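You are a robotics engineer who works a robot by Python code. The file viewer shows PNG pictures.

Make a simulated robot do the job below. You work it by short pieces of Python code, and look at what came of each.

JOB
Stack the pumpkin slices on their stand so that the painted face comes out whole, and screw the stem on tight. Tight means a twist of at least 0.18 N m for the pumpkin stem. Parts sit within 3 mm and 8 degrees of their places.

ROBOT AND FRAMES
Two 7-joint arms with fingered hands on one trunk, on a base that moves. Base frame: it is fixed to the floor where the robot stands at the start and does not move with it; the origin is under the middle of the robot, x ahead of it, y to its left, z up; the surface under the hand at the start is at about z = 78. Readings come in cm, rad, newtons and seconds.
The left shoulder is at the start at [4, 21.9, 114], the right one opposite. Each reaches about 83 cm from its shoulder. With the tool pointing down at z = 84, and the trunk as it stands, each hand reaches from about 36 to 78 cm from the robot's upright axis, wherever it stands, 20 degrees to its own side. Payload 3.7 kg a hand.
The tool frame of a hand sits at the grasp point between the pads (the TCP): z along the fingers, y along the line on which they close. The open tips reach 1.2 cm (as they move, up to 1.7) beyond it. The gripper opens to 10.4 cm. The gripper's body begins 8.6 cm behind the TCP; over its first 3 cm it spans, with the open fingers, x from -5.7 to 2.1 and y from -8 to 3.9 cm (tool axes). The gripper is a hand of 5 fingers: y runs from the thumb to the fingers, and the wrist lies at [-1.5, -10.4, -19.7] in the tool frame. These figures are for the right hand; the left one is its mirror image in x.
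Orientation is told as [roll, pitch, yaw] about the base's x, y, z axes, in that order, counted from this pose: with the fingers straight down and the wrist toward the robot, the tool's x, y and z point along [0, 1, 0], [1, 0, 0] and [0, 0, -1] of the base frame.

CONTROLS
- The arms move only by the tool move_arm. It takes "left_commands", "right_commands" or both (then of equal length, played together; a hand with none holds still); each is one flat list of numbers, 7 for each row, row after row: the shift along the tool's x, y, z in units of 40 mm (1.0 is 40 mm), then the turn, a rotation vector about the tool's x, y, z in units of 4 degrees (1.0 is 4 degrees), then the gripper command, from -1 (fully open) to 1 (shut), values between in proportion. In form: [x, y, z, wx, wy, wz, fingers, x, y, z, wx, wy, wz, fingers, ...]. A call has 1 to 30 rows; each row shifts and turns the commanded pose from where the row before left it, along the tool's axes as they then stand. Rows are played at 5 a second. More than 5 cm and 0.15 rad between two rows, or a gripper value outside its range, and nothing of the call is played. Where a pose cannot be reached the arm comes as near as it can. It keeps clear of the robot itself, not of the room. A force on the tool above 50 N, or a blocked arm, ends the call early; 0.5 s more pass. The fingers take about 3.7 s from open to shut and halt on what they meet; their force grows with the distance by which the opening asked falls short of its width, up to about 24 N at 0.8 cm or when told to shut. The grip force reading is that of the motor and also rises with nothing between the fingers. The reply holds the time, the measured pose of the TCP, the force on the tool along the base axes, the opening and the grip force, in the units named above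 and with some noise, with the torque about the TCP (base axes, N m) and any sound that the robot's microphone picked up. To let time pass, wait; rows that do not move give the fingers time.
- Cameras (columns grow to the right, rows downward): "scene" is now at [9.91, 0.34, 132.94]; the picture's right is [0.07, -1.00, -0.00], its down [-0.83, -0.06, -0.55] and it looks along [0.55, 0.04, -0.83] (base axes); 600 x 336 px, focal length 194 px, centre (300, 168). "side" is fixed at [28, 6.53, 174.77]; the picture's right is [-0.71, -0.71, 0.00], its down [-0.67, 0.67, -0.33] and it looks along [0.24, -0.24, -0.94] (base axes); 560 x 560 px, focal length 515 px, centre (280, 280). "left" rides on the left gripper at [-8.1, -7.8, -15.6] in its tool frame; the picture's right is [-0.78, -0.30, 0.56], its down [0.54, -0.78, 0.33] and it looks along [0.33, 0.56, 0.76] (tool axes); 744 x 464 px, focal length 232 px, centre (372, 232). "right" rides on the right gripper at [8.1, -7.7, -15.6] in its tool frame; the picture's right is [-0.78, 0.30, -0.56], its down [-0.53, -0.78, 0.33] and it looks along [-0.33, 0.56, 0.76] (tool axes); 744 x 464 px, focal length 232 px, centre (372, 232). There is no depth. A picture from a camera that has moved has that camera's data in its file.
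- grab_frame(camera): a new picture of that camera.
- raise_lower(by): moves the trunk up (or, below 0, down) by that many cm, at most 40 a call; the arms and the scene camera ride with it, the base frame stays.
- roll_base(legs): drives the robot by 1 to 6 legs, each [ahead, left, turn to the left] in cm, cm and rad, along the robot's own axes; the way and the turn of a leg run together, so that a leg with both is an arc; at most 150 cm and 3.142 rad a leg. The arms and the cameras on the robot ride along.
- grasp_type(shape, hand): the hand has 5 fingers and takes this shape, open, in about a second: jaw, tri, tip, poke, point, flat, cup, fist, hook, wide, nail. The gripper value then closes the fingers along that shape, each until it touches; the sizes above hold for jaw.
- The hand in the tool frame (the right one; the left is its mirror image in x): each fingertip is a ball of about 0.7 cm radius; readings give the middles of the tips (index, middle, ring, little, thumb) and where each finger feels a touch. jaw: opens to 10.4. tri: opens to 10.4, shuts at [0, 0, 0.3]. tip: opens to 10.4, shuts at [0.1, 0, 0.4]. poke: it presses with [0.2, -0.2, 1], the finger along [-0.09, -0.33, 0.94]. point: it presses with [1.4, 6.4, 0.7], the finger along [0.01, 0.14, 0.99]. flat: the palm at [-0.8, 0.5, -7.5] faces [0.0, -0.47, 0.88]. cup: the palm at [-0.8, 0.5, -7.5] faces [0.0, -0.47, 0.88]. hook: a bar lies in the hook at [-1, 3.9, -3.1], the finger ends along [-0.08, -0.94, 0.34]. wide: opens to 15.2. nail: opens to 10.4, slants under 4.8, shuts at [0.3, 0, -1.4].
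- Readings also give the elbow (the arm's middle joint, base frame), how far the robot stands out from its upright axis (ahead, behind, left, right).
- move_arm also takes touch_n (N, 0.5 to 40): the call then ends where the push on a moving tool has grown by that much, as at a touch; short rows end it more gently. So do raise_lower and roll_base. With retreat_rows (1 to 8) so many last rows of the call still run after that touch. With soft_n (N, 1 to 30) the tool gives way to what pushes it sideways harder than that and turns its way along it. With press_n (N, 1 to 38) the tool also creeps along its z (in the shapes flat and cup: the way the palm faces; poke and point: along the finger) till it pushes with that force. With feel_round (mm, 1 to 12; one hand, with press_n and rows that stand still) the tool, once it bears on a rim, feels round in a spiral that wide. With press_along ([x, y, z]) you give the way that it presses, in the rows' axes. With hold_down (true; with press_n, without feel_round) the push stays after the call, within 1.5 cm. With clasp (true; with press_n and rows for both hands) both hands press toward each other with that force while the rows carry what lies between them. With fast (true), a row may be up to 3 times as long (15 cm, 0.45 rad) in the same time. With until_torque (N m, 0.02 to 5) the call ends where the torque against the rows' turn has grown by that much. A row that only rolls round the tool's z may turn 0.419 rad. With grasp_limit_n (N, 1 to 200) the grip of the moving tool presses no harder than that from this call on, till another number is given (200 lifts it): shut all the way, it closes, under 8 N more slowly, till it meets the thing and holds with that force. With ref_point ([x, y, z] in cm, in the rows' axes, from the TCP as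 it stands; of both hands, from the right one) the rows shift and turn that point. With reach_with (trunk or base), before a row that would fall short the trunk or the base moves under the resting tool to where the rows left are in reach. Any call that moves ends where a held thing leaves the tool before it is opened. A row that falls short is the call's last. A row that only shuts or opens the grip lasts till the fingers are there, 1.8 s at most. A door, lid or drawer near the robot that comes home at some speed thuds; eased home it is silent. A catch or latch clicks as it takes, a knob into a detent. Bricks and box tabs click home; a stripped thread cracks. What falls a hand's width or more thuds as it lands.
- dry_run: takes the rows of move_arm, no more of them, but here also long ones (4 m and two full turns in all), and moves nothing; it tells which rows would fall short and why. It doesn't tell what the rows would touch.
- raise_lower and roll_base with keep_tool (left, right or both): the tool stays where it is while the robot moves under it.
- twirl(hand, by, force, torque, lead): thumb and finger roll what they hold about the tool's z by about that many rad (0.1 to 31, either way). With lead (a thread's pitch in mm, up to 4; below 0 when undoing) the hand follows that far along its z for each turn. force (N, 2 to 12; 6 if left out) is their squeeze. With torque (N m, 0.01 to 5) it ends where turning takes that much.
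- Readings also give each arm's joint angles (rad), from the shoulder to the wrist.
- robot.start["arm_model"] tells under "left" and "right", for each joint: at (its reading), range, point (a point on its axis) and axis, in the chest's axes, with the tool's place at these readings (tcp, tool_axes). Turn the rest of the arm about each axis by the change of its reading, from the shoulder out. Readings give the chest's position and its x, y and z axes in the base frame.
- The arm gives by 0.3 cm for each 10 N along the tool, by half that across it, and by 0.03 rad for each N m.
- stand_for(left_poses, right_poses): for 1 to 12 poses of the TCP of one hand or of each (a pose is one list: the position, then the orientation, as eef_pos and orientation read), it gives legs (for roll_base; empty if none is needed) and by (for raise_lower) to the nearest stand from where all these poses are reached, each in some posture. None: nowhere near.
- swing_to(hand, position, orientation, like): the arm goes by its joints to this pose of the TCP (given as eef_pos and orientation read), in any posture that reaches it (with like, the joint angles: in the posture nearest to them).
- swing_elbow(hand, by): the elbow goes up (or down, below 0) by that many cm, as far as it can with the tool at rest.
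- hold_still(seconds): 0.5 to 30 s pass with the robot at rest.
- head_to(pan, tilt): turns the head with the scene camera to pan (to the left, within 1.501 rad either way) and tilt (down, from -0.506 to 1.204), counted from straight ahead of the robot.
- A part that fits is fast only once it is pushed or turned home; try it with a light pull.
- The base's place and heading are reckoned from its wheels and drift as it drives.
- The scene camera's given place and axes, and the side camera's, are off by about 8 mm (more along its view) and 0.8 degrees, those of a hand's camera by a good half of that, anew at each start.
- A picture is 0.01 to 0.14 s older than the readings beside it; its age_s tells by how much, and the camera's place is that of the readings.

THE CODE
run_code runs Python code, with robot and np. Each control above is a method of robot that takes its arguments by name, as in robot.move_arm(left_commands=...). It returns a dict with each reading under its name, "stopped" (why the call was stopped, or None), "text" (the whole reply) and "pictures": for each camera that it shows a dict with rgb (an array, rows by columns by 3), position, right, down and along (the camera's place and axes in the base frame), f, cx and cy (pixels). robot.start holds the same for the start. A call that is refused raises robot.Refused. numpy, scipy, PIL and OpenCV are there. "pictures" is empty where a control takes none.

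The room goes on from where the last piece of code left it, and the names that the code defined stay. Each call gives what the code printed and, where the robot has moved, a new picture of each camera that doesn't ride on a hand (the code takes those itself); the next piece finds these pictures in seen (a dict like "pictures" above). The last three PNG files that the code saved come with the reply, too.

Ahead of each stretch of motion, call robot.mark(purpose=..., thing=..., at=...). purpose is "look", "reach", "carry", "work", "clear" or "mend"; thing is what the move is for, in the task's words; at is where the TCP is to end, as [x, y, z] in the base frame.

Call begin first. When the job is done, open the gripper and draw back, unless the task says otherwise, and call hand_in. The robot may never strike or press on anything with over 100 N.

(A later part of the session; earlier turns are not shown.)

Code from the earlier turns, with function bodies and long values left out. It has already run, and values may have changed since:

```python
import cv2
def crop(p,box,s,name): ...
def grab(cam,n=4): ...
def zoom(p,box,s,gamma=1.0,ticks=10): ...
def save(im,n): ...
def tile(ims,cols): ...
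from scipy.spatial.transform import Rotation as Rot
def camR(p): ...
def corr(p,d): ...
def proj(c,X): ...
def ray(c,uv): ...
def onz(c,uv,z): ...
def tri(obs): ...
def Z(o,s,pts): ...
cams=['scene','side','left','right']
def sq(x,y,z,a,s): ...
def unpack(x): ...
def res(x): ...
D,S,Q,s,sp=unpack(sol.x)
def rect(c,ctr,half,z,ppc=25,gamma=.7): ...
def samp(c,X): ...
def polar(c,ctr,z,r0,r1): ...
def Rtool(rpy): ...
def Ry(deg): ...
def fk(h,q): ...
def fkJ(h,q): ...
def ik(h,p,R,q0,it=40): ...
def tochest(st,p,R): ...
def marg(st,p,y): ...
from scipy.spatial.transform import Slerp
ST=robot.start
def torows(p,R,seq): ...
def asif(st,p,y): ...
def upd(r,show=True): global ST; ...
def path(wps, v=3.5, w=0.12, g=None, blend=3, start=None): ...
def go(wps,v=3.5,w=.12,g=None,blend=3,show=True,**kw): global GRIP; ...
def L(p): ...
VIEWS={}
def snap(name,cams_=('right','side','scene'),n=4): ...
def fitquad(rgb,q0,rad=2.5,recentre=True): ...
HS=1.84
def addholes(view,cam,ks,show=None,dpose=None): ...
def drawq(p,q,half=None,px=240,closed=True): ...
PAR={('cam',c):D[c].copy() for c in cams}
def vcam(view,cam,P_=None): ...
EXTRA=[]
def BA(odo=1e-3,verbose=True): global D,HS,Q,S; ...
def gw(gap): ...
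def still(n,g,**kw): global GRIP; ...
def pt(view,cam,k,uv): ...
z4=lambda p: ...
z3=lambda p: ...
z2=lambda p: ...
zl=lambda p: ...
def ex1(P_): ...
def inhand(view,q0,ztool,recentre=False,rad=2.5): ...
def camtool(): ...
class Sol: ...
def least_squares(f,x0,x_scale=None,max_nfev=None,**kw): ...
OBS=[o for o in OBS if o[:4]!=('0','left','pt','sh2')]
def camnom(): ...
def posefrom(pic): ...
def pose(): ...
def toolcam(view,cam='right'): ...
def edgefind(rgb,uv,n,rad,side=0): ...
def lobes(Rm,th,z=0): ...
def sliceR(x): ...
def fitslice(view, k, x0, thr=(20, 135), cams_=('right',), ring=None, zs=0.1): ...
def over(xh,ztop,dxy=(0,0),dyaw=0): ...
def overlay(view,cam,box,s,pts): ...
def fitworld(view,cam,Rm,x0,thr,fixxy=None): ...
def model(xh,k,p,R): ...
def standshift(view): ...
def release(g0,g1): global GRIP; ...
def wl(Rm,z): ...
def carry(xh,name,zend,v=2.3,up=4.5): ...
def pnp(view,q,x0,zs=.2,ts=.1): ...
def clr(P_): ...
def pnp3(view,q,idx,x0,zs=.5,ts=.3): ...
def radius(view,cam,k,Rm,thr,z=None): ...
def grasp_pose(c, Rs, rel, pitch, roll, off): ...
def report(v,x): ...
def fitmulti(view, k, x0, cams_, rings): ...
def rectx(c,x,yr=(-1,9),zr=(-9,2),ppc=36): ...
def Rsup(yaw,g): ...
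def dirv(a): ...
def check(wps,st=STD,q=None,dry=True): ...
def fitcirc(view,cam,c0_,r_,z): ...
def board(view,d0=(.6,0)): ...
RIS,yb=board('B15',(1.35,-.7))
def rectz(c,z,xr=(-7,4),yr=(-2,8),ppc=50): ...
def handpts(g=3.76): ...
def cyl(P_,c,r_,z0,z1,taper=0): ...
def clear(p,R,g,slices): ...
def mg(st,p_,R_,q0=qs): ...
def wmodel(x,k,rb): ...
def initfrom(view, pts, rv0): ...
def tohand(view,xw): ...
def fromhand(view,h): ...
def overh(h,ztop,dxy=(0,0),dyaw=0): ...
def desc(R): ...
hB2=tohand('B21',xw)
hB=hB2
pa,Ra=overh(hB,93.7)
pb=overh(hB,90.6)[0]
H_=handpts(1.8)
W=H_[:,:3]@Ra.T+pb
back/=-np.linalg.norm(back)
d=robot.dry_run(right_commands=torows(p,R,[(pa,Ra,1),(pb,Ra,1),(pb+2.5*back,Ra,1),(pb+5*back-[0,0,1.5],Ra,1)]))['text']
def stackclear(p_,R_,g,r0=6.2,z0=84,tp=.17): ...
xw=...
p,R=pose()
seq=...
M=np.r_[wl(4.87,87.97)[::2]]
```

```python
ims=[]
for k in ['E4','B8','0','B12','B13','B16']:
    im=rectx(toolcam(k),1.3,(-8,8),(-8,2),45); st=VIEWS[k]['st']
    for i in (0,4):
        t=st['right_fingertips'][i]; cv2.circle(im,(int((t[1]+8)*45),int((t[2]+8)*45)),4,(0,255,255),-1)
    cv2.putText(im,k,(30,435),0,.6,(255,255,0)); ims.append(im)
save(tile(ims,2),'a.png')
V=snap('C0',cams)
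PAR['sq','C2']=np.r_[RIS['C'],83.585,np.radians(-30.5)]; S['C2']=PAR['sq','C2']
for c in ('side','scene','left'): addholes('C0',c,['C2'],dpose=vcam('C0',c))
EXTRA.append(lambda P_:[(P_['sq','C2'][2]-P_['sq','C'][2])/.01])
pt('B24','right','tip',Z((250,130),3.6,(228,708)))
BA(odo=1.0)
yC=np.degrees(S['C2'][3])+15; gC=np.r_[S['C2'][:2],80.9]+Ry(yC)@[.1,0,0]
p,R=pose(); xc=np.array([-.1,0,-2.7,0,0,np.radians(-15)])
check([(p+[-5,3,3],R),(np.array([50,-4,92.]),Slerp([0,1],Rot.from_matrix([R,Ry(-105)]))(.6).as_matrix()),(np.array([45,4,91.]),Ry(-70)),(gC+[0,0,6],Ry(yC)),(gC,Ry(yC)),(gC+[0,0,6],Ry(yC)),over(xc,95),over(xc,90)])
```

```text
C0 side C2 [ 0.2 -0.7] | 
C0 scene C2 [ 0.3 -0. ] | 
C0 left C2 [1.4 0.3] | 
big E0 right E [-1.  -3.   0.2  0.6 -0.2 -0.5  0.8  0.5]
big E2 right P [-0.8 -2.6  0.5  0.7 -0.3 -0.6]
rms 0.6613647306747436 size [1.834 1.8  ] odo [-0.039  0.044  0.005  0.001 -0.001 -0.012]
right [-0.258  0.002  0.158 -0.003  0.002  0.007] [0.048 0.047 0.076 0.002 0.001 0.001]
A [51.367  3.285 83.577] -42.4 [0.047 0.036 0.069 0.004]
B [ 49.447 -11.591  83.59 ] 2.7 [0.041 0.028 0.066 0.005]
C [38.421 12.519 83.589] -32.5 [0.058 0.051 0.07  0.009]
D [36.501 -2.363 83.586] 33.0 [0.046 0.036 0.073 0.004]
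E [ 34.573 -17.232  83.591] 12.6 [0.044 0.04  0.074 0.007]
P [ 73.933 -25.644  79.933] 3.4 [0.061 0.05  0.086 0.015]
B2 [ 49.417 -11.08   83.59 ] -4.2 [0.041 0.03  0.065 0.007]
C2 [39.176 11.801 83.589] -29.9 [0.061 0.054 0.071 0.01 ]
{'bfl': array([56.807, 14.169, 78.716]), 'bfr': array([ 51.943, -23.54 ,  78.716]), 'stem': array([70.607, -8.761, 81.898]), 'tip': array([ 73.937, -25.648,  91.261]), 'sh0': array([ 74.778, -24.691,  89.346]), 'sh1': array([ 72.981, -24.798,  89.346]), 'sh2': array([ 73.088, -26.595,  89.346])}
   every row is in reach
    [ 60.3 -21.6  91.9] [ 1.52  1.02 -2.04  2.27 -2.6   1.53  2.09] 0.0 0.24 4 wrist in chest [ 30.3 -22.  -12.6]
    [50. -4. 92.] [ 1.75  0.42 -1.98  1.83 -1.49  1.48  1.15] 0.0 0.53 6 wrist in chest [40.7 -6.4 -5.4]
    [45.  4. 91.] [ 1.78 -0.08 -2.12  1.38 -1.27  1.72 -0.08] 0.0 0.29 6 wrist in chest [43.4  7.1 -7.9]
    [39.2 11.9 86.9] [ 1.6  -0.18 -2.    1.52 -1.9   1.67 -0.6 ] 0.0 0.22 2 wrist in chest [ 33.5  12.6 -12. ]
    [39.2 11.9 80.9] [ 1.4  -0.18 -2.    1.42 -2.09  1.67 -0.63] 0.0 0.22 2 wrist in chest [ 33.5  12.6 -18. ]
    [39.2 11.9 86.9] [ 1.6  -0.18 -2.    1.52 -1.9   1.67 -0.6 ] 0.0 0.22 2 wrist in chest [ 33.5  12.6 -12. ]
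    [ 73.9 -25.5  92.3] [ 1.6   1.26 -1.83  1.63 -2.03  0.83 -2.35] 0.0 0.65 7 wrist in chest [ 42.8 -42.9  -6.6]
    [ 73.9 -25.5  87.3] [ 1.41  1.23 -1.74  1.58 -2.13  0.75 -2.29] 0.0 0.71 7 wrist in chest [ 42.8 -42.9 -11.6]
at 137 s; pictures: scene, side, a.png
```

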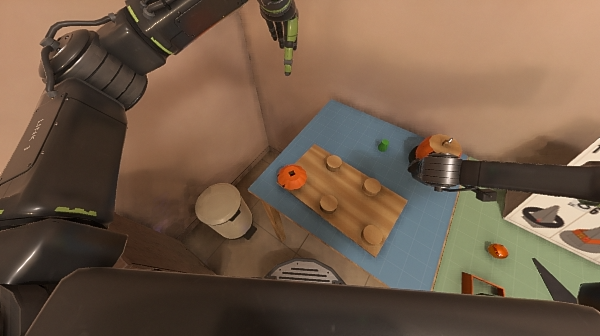

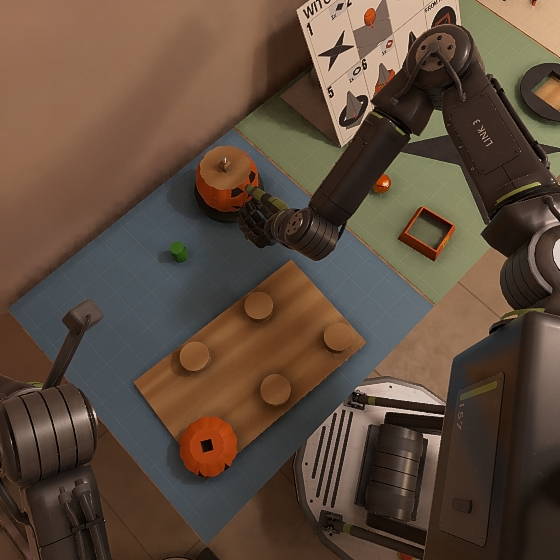

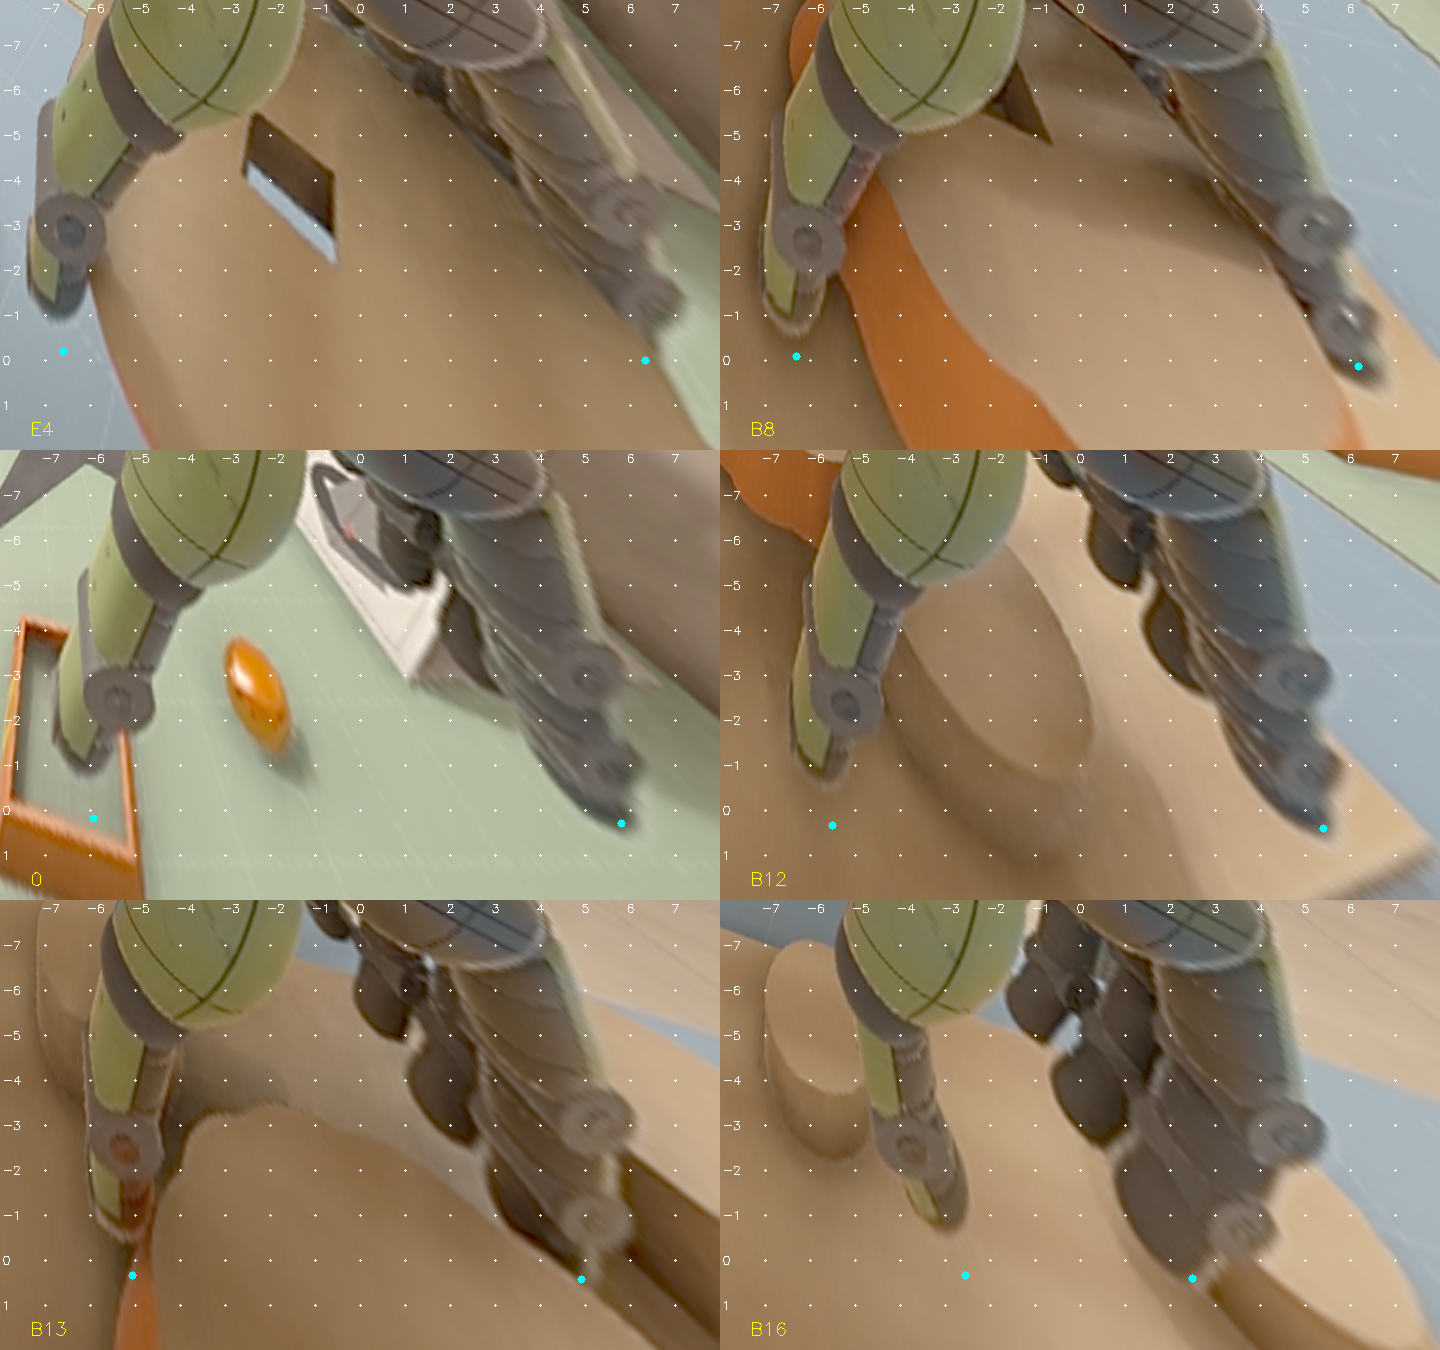

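```python
p,R=pose(); Rc=Ry(yC)
rv=Rot.from_matrix(R.T@Rc).as_rotvec(); hax=np.array([0,.604,.797])
if rv@hax>0: rv=rv/np.linalg.norm(rv)*(np.linalg.norm(rv)-2*np.pi)
print(rv,np.linalg.norm(rv))
Rf=lambda t:R@Rot.from_rotvec(rv*t).as_matrix()
wps=[(p+[-4,2,2.5],Rf(.08)),(np.array([50,-5,91.5]),Rf(.55)),(gC+[0,0,8],Rc),(gC+[0,0,4.3],Rc)]
seq=path(wps,v=2.5,w=.135,blend=2); print(len(seq))
d=robot.dry_run(right_commands=torows(p,R,seq+[(gC,Rc,0)]))['text']; print(d); check(wps,dry=False); assert 'every row' in d
robot.mark(purpose='reach',thing='top pumpkin slice',at=L(gC))
seq=[(a,b,gw(2.3) if i<8 else gw(11.8)) for i,(a,b,_) in enumerate(seq)]; GRIP=gw(11.8)
r=upd(robot.move_arm(right_commands=torows(p,R,seq)))
V=snap('C1',cams); sh=[]; addholes('C1','right',['C2'],sh)
hc=onz(vcam('C1','right'),OBS[-1][5],S['C2'][2]).mean(0); print(hc,S['C2'],pose()[0],gC)
M=np.r_[lobes(2.83,np.radians(np.arange(0,360,15.))),lobes(4.88,np.radians(np.arange(0,360,15.)),-2)]@Rot.from_euler('z',S['C2'][3]).as_matrix().T+hc
save(overlay('C1','right',(270,180,460,390),4,M),'a.png')
```

```text
[-0.159 -1.918 -2.334] 3.0252938362268305
26
every row is in reach
right fingertips at the last pose, as now bent (base frame): [[40.7, 12.1, 80.3], [40.3, 10.4, 80.3], [40.0, 8.8, 80.7], [39.8, 7.3, 81.9], [37.0, 12.4, 80.4]]
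    [ 61.3 -22.6  91.4] [ 1.48  1.11 -2.    2.27 -2.64  1.47  1.79] 0.0 0.22 5 wrist in chest [ 30.  -24.3 -13.1]
    [50.  -5.  91.5] [ 1.73  0.45 -2.13  2.22 -2.16  1.59  0.85] 0.0 0.29 4 wrist in chest [ 29.5  -8.3 -10. ]
    [39.2 11.9 88.9] [ 1.66 -0.18 -1.99  1.54 -1.85  1.66 -0.6 ] 0.0 0.22 2 wrist in chest [ 33.5  12.6 -10. ]
    [39.2 11.9 85.2] [ 1.54 -0.18 -2.    1.5  -1.95  1.67 -0.61] 0.0 0.22 2 wrist in chest [ 33.5  12.6 -13.7]
t 142.7 stopped None pos [38.7, 12.05, 85.1] rpy [ -0.29  -0.11 -14.61] F [0.8, 0.1, -0.1] T [0.02, 0.03, 0.02] gap 11.6 grip 0.0
  q [1.464, -0.166, -1.927, 1.497, -2.044, 1.752, -0.628] tips [[0.58, 6.51, -0.06], [-1.05, 6.66, -0.05], [-2.71, 6.6, -0.33], [-4.32, 6.39, -2.37], [0.01, -6.58, -0.35]]
   ["right joints allow a turn about the tool's z of: [4.538, -2.094]"]
C1 right C2 [-0.  -0.5] | 
[39.223 11.808 83.589] [39.176 11.801 83.589 -0.521] [38.732 12.041 85.031] [39.202 11.898 80.9  ]
at 143 s; pictures: scene, side, a.png
```

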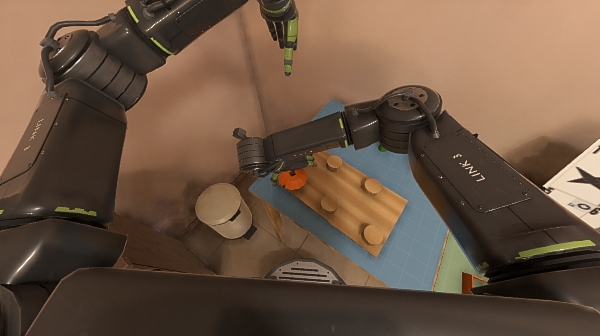

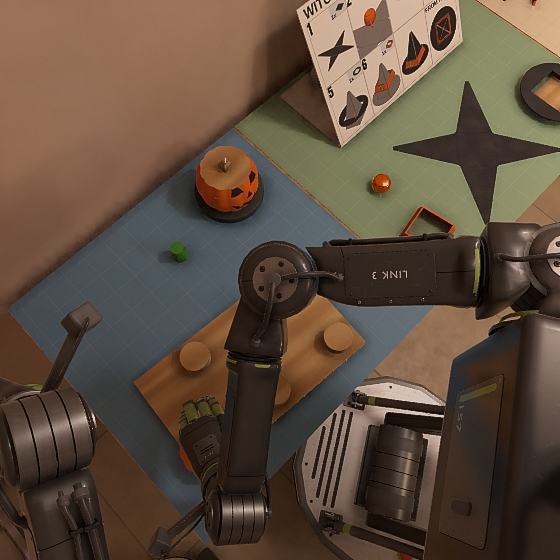

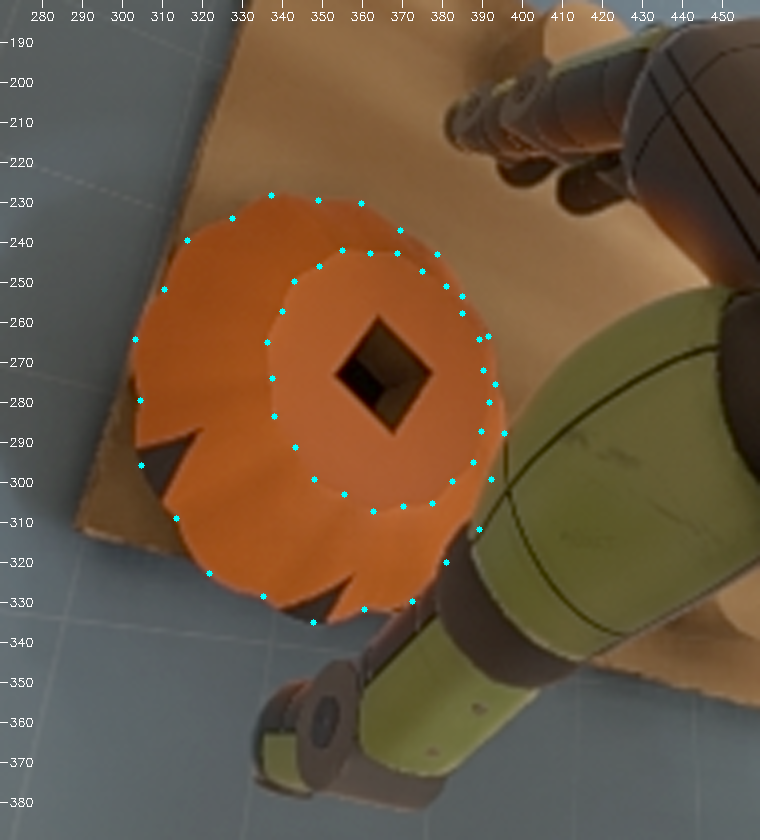

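```python
gC=np.r_[hc[:2],80.8]+Ry(yC)@[.12,.1,0]
r=go([(gC+[0,0,2.2],Rc),(gC,Rc)],v=1.0,blend=2)
assert not r['stopped'] and np.linalg.norm(r['right_contact_force'])<3
p,R=pose(); print(p,gC)
if np.abs(p-gC).max()>.22: r=go([(gC,Rc)],v=.3,blend=1); print(pose()[0])
r=still(2,1,grasp_limit_n=5.5)
V=snap('C2',['right','scene'])
def fitC(view,xw):
    for i in range(3): xw=fitmulti(view,'C',xw,('right',),[(2.83,0),(4.88,-2)])
    h=tohand(view,xw); st=VIEWS[view]['st']; print(view,'top',xw[:3],np.degrees(xw[3:]),'in hand',h[0])
    for nm,t,u in zip('IMRLT',st['right_fingertips'],st.get('right_touch') or [None]*5):
        a=(np.array(t)-h[0])@h[1]; s_='  %s tip r %.2f h %.2f'%(nm,np.hypot(*a[:2]),a[2]+2)
        if isinstance(u,list): b=(np.array(u)-h[0])@h[1]; s_+='  touch r %.2f h %.2f ang %.0f'%(np.hypot(*b[:2]),b[2]+2,np.degrees(np.arctan2(b[1],b[0])))
        print(s_)
    return xw,h,overlay(view,'right',(290,180,460,380),4,Rot.from_rotvec(xw[3:]).apply(np.r_[lobes(2.83,np.radians(np.arange(0,360,15.))),lobes(4.88,np.radians(np.arange(0,360,15.)),-2),sq(0,0,0,0,HS)])+xw[:3])
xw,hC,i1=fitC('C2',np.r_[hc,0,0,S['C2'][3]])
save(i1,'a.png')
```

```text
t 144.4 stopped None pos [39.52, 11.96, 80.95] rpy [  0.11   0.29 -14.67] F [-0.5, -0.5, -0.8] T [0.01, 0.02, 0.02] gap 11.6 grip 0.1
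  q [1.262, -0.122, -1.84, 1.428, -2.276, 1.798, -0.721] tips [[0.62, 6.6, -0.05], [-1.05, 6.66, -0.05], [-2.71, 6.6, -0.33], [-4.32, 6.39, -2.37], [0.01, -6.58, -0.35]]
   ["right joints allow a turn about the tool's z of: [1.222, -2.269]"]
[39.489 11.929 80.881] [39.351 11.899 80.8  ]
t 146.9 stopped None pos [39.53, 11.95, 80.97] rpy [  0.23   0.29 -14.67] F [-0.3, -0.1, 1.2] T [0.03, 0.05, 0.01] gap 9.03 grip 5.8
  q [1.264, -0.122, -1.84, 1.429, -2.276, 1.796, -0.721] tips [[0.6, 5.35, 0.42], [-1.09, 4.08, 0.39], [-2.72, 4.46, -0.02], [-4.18, 4.28, -1.21], [0.04, -5.79, 0.2]]
   ['left_mean force: [0.05, -0.02, 0.0]', 'right_mean force: [-0.32, 0.13, 0.37]', 'right_touch: [[0.54, 4.56, -0.92], [-1.14, 4.6, -0.93], -, -, [0.01, -4.89, -0.57]]', "right joints allow a turn about the tool's z of: [1.222, -2.269]"]
C2 top [39.27  11.706 83.726] [ -0.775  -1.395 -30.973] in hand [-0.255 -0.179 -2.828]
  I tip r 5.51 h -1.39  touch r 4.75 h -0.03 ang 26
  M tip r 4.24 h -1.35  touch r 4.80 h -0.05 ang 6
  R tip r 5.16 h -0.98
  L tip r 5.88 h 0.19
  T tip r 5.71 h -0.86  touch r 4.78 h -0.12 ang -167
at 147 s; pictures: scene, side, a.png
```

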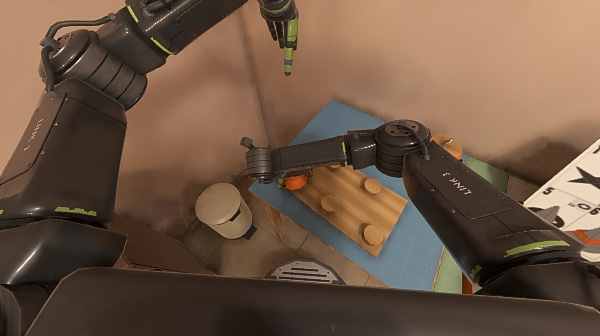

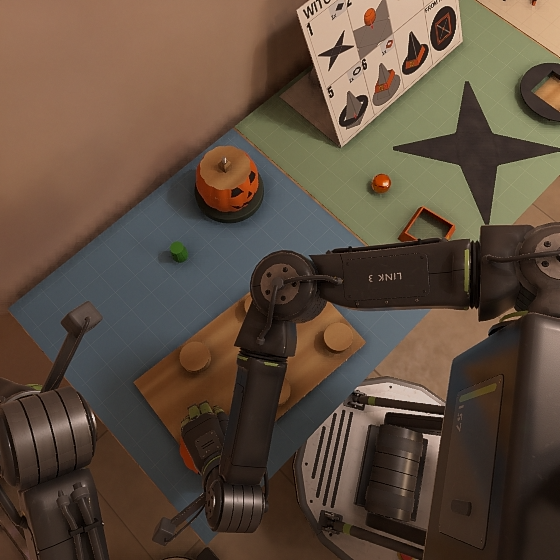

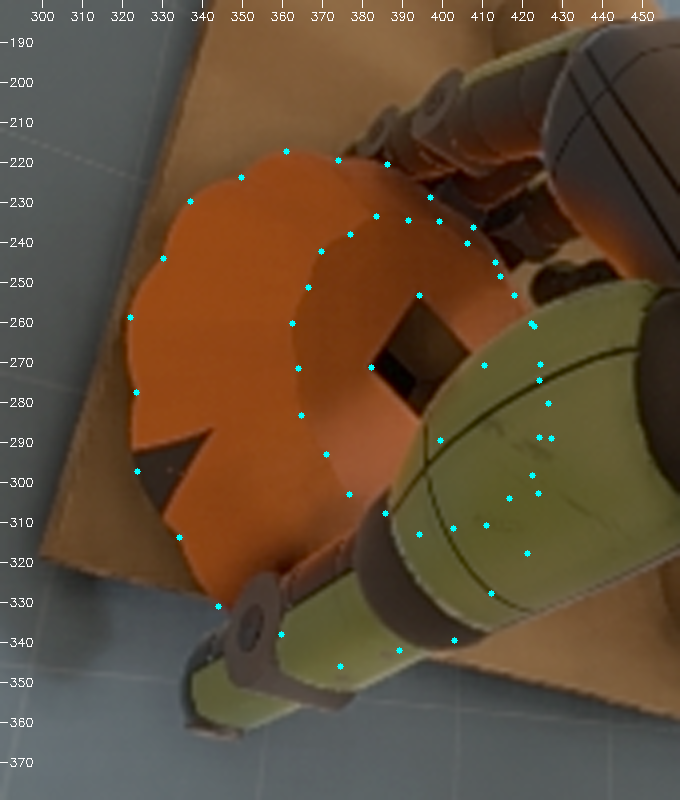

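```python
def padview(ks):
    ims=[]
    for k in ks:
        im=rectx(toolcam(k),1.3,(-9,7),(-8,2),45); st=VIEWS[k]['st']
        for i in (0,4):
            t=st['right_fingertips'][i]; cv2.circle(im,(int((t[1]+9)*45),int((t[2]+8)*45)),4,(0,255,255),-1)
            u=(st.get('right_touch') or [None]*5)[i]
            if isinstance(u,list): cv2.circle(im,(int((u[1]+9)*45),int((u[2]+8)*45)),4,(255,0,255),-1)
        cv2.putText(im,k+' gap %.1f N %.1f'%(st['right_finger_gap'],st['right_grasp_force']),(30,435),0,.6,(255,255,0)); ims.append(im)
    return tile(ims,2)
save(padview(['C2','C1','B4','B5','B1','B1b']),'a.png')
```

```text
at 147 s; pictures: a.png
```

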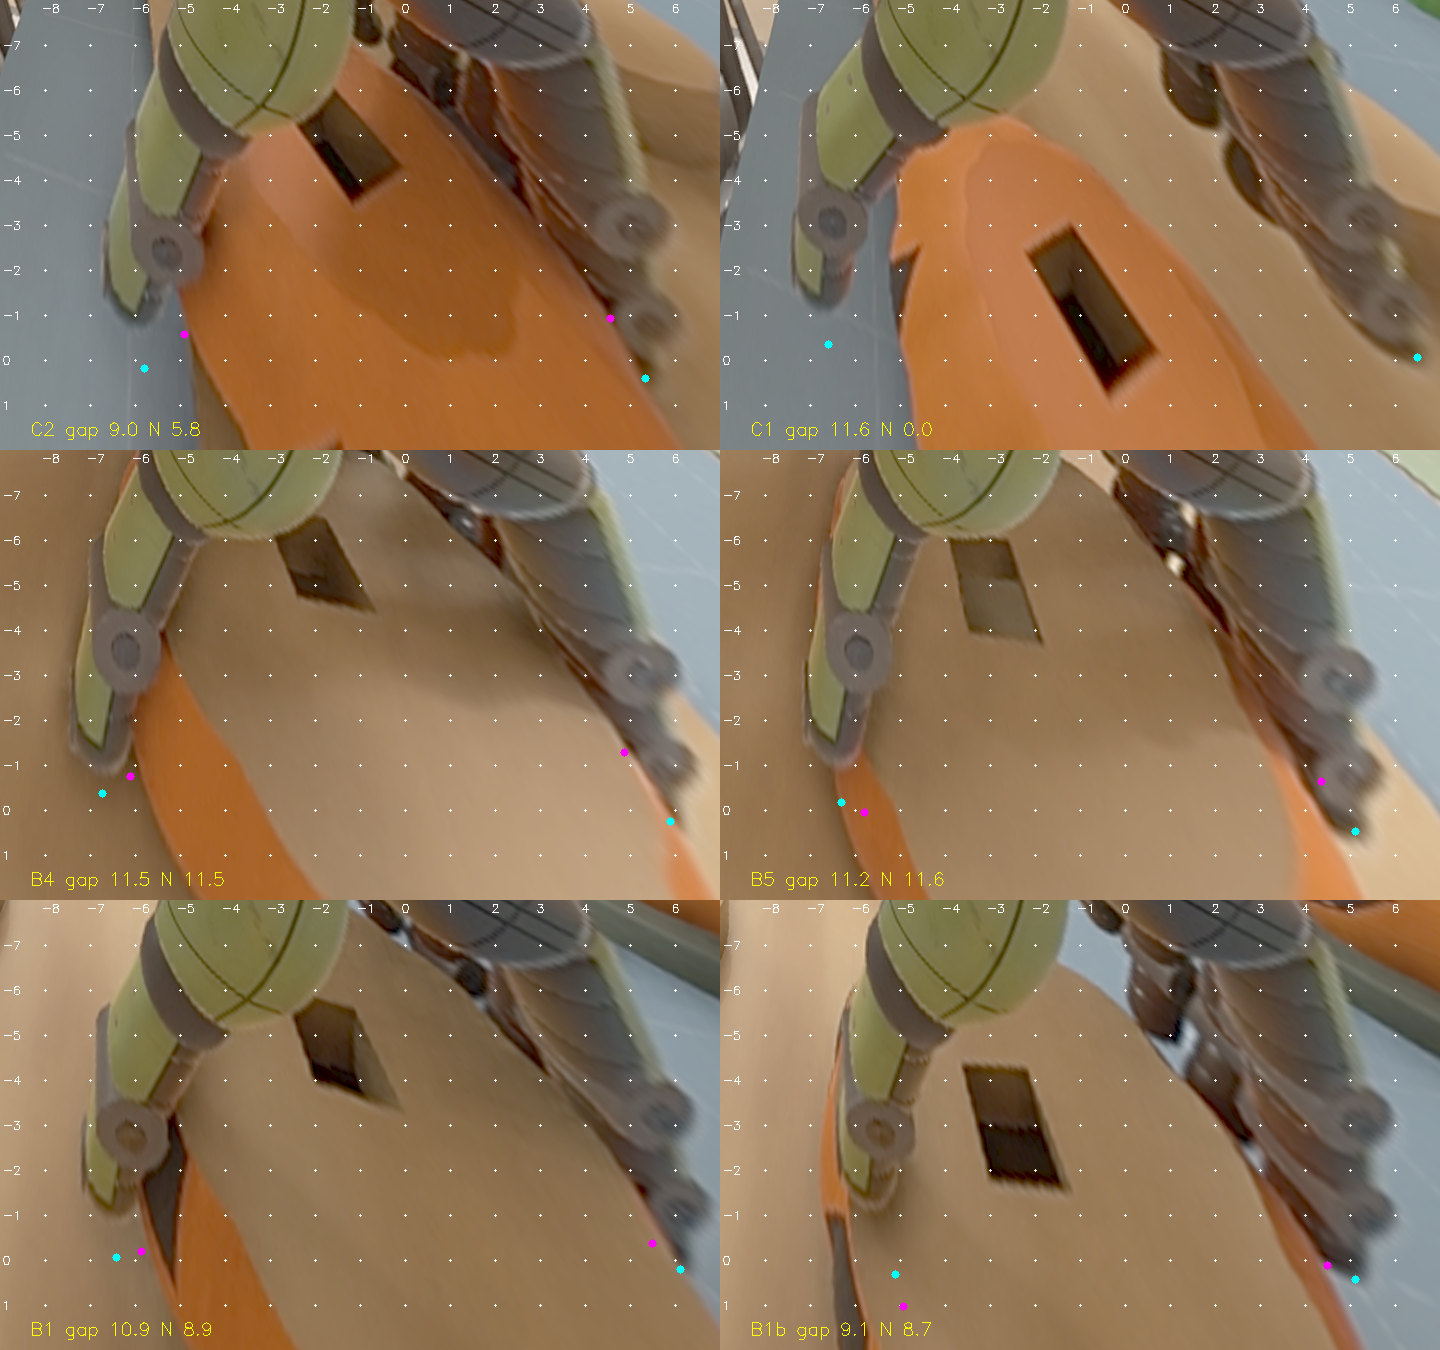

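```python
robot.mark(purpose='mend',thing='top pumpkin slice',at=L(gC))
p0,R=pose()
still(1,gw(11.2))
tg=p0+Rc@[-.12,-.47,-.1]
r=go([(tg,Rc)],v=.3,blend=1); p,R=pose(); print(Rc.T@(p-p0))
V=snap('C3',['right']); xw3,h3,i2=fitC('C3',xw)
if h3[0][1]>.15:
    r=still(2,1,grasp_limit_n=5.5)
    V=snap('C4',['right']); xw,hC,i3=fitC('C4',xw3)
    save(padview(['C2','C4']),'a.png')
```

```text
t 148.6 stopped None pos [39.53, 11.95, 80.94] rpy [  0.11   0.29 -14.67] F [-0.3, 0.0, -0.3] T [-0.01, 0.0, 0.01] gap 11.16 grip 0.1
  q [1.262, -0.122, -1.84, 1.429, -2.276, 1.798, -0.721] tips [[0.58, 6.31, 0.13], [-1.06, 6.28, 0.14], [-2.67, 6.34, -0.16], [-4.24, 5.8, -1.97], [-0.07, -6.34, -0.05]]
   ['left_mean force: [-0.04, 0.21, 0.18]', 'right_mean force: [-0.27, -0.02, 0.4]', "right joints allow a turn about the tool's z of: [1.222, -2.269]"]
t 149.5 stopped None pos [39.05, 11.99, 80.92] rpy [  0.23  -0.06 -15.07] F [-0.1, -0.7, 0.2] T [0.02, 0.02, 0.0] gap 11.16 grip 0.1
  q [1.22, -0.119, -1.792, 1.435, -2.332, 1.845, -0.735] tips [[0.58, 6.31, 0.13], [-1.06, 6.28, 0.14], [-2.67, 6.34, -0.16], [-4.19, 5.94, -2.14], [-0.07, -6.34, -0.05]]
   ["right joints allow a turn about the tool's z of: [1.222, -2.094]"]
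[-0.124 -0.435 -0.239]
C3 top [39.134 11.66  83.671] [ -0.176  -0.926 -31.178] in hand [-0.209  0.158 -2.534]
  I tip r 6.17 h -0.75
  M tip r 6.14 h -0.77
  R tip r 6.62 h -0.48
  L tip r 7.01 h 1.50
  T tip r 6.53 h -0.39
t 151.4 stopped None pos [39.2, 11.9, 80.92] rpy [  0.23  -0.06 -15.01] F [1.4, 0.1, 2.1] T [0.01, -0.06, 0.01] gap 8.9 grip 5.7
  q [1.222, -0.119, -1.794, 1.435, -2.332, 1.843, -0.737] tips [[0.64, 5.5, 0.46], [-1.12, 4.71, 0.35], [-2.71, 4.64, -0.01], [-4.17, 4.39, -1.27], [0.06, -5.44, 0.15]]
   ['left_mean force: [-0.19, 0.02, 0.22]', 'right_mean force: [0.28, 0.1, 0.58]', 'right_touch: [[0.56, 4.73, -0.6], [-1.12, 4.65, -0.46], [-2.52, 4.19, -0.57], -, [-0.02, -4.81, -0.72]]', "right joints allow a turn about the tool's z of: [1.222, -2.094]"]
C4 top [39.078 11.61  83.742] [ -0.75   -0.018 -31.137] in hand [-0.295  0.062 -2.572]
  I tip r 5.53 h -1.00  touch r 4.76 h 0.05 ang 27
  M tip r 4.72 h -0.92  touch r 4.66 h -0.11 ang 6
  R tip r 5.16 h -0.59  touch r 4.68 h -0.03 ang -12
  L tip r 5.80 h 0.65
  T tip r 5.51 h -0.73  touch r 4.88 h 0.14 ang -167
at 151 s; pictures: scene, side, a.png
```

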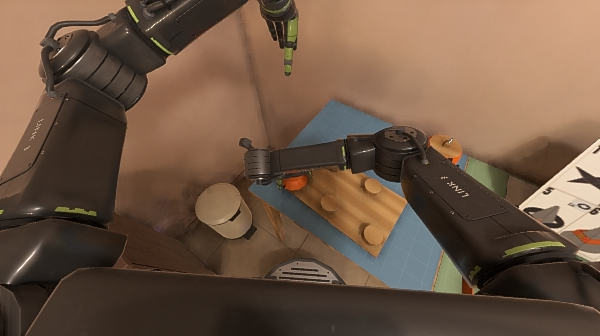

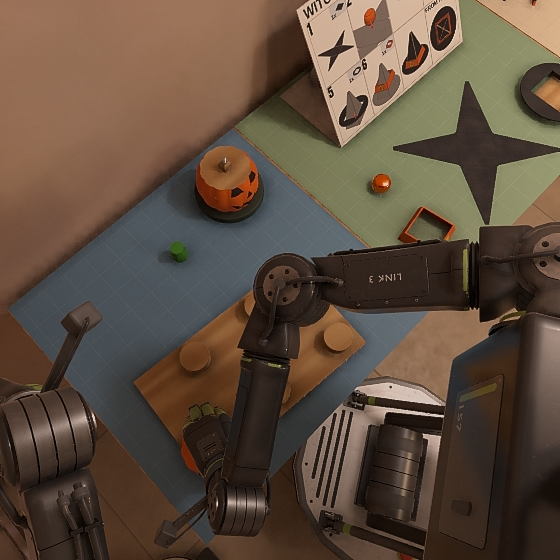

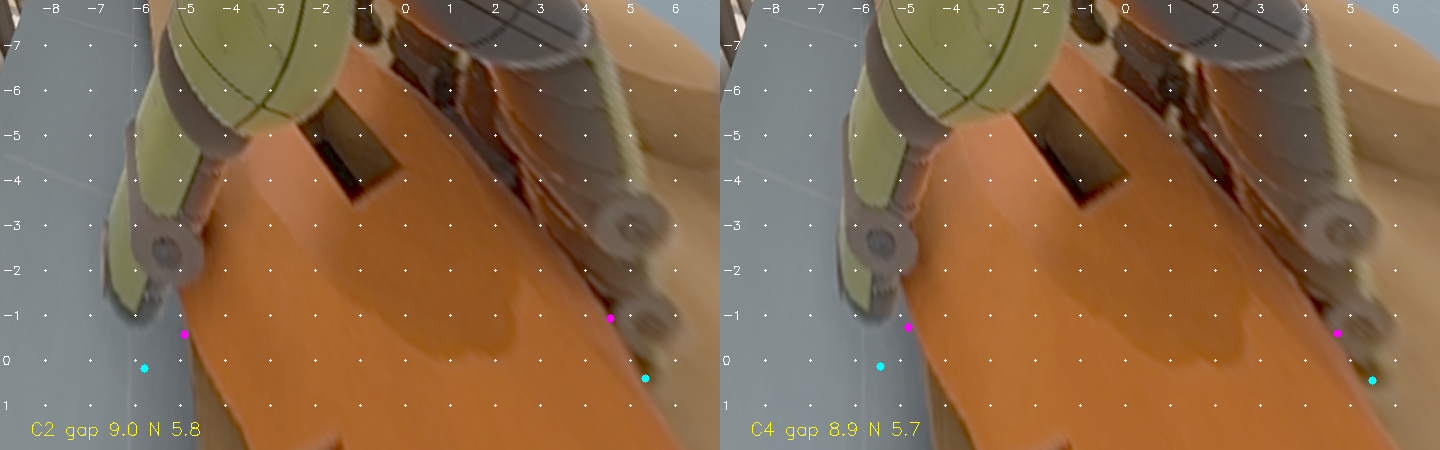

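```python
robot.mark(purpose='carry',thing='top pumpkin slice',at=L(overh(hC,91.3)[0]))
p,R=pose(); r=go([(p+[0,0,.7],R)],v=.15,blend=2)
V=snap('C5',['right']); xw,h5,i4=fitC('C5',fromhand('C5',hC))
save(tile([i3,i4],2),'a.png')
```

```text
t 152.9 stopped None pos [39.01, 11.95, 81.6] rpy [  0.11   0.06 -15.01] F [-0.5, -1.2, -1.1] T [0.0, 0.0, 0.0] gap 8.9 grip 5.8
  q [1.187, -0.11, -1.74, 1.443, -2.381, 1.887, -0.77] tips [[0.59, 5.49, 0.39], [-1.05, 4.79, 0.32], [-2.65, 4.53, 0.02], [-4.17, 4.39, -1.27], [0.15, -5.33, 0.31]]
   ['right_touch: [[0.44, 4.83, -0.35], [-1.0, 4.81, -0.63], [-2.49, 4.37, -0.77], -, [-0.01, -4.75, -0.6]]', "right joints allow a turn about the tool's z of: [1.396, -2.094]"]
C5 top [39.168 11.929 84.129] [-10.599   1.057 -32.633] in hand [-0.014  0.13  -2.536]
  I tip r 5.54 h -0.64  touch r 4.82 h 0.05 ang 28
  M tip r 4.76 h -0.89  touch r 4.77 h 0.06 ang 10
  R tip r 4.95 h -0.89  touch r 4.78 h -0.09 ang -9
  L tip r 5.78 h 0.10
  T tip r 5.44 h -0.90  touch r 4.85 h -0.02 ang -167
at 153 s; pictures: scene, side, a.png
```

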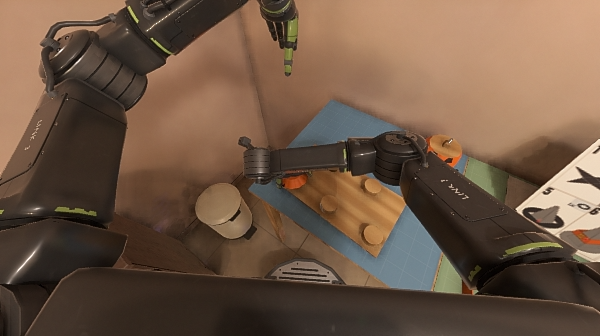

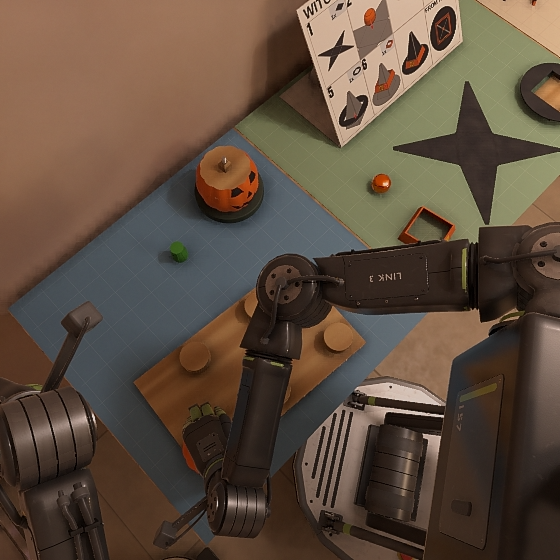

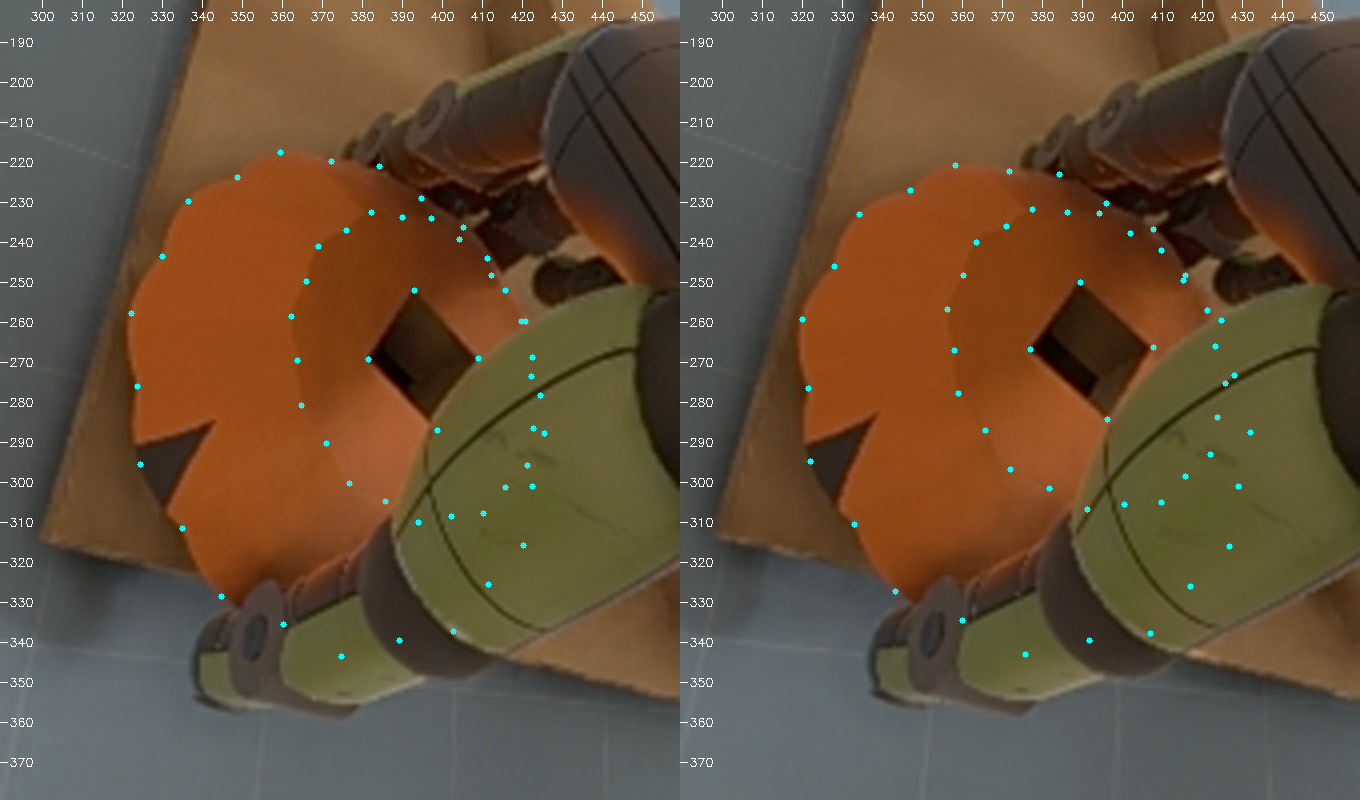

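```python
print(pose())
```

```text
(array([39.052, 11.981, 81.593]), array([[ 0.259,  0.966,  0.002],
       [ 0.966, -0.259,  0.002],
       [ 0.002,  0.001, -1.   ]]))
at 153 s; pictures: none, as the robot has not moved
```

```python
print(ST['text'])
snap('c6'); xw,h6,im=fitC('c6',xw); save(im,'a.png')
save(zoom(VIEWS['c6']['right'],(200,100,560,464),3,0.8,20),'b.png')
u=proj(vcam('c6','side'),np.array([[39,12,83.]]))[0]; v=proj(vcam('c6','scene'),np.array([[39,12,83.]]))[0]; print(u,v)
u=u.astype(int); v=v.astype(int)
save(tile([zoom(VIEWS['c6']['side'],(u[0]-60,u[1]-60,u[0]+60,u[1]+60),6,.8,20),zoom(VIEWS['c6']['scene'],(v[0]-45,v[1]-45,v[0]+45,v[1]+45),8,.8,20)],2),'c.png')
```

```text
t: 152.9
left_eef_pos: [52.8, 20.84, 112.05]
left_orientation: [-0.001, 0.005, 0.527]
left_contact_force: [-0.1, 1.2, -0.3]
left_torque: [0.01, 0.0, 0.02]
left_finger_gap: 10.38
left_grasp_force: 0.2
left_shape: jaw
left_fingertips: [[-0.59, 5.82, 0.37], [1.08, 5.87, 0.37], [2.77, 5.96, -0.02], [4.29, 5.69, -1.91], [-0.01, -5.82, 0.24]]
left_joint angles: [1.642, 0.386, -1.246, 1.482, 1.037, -1.6, 1.002]
left_elbow: [18.94, 30.24, 121.83]
right_eef_pos: [39.01, 11.95, 81.6]
right_orientation: [0.002, 0.001, -0.262]
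right_contact_force: [-0.5, -1.2, -1.1]
right_torque: [0.0, 0.0, 0.0]
right_finger_gap: 8.9
right_grasp_force: 5.8
right_shape: wide
right_fingertips: [[0.59, 5.49, 0.39], [-1.05, 4.79, 0.32], [-2.65, 4.53, 0.02], [-4.17, 4.39, -1.27], [0.15, -5.33, 0.31]]
right_touch: [[0.44, 4.83, -0.35], [-1.0, 4.81, -0.63], [-2.49, 4.37, -0.77], -, [-0.01, -4.75, -0.6]]
right_joint angles: [1.187, -0.11, -1.74, 1.443, -2.381, 1.887, -0.77]
right_elbow: [42.46, -12.2, 106.71]
right joints allow a turn about the tool's z of: [1.396, -2.094]
trunk travel left (down, up): [-42.5, 4.6]
robot x, y, heading: [6.1, -14.32, 0.523]
stands out: [66.3, 32.5, 39.6, 27.7]
chest position: [5.96, -14.33, 118.95]
chest axes: [[0.8648, 0.5021, -0.003], [-0.5021, 0.8648, -0.001], [0.0021, 0.0024, 1.0]]
head pan, tilt: [0.068, 0.983]
c6 top [39.168 11.929 84.131] [-10.6     1.049 -32.64 ] in hand [-0.014  0.129 -2.537]
  I tip r 5.54 h -0.64  touch r 4.82 h 0.04 ang 28
  M tip r 4.76 h -0.89  touch r 4.77 h 0.06 ang 10
  R tip r 4.95 h -0.89  touch r 4.78 h -0.09 ang -9
  L tip r 5.78 h 0.09
  T tip r 5.44 h -0.90  touch r 4.85 h -0.02 ang -167
[207.345 447.523] [291.762 174.683]
at 153 s; pictures: a.png, b.png, c.png
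```

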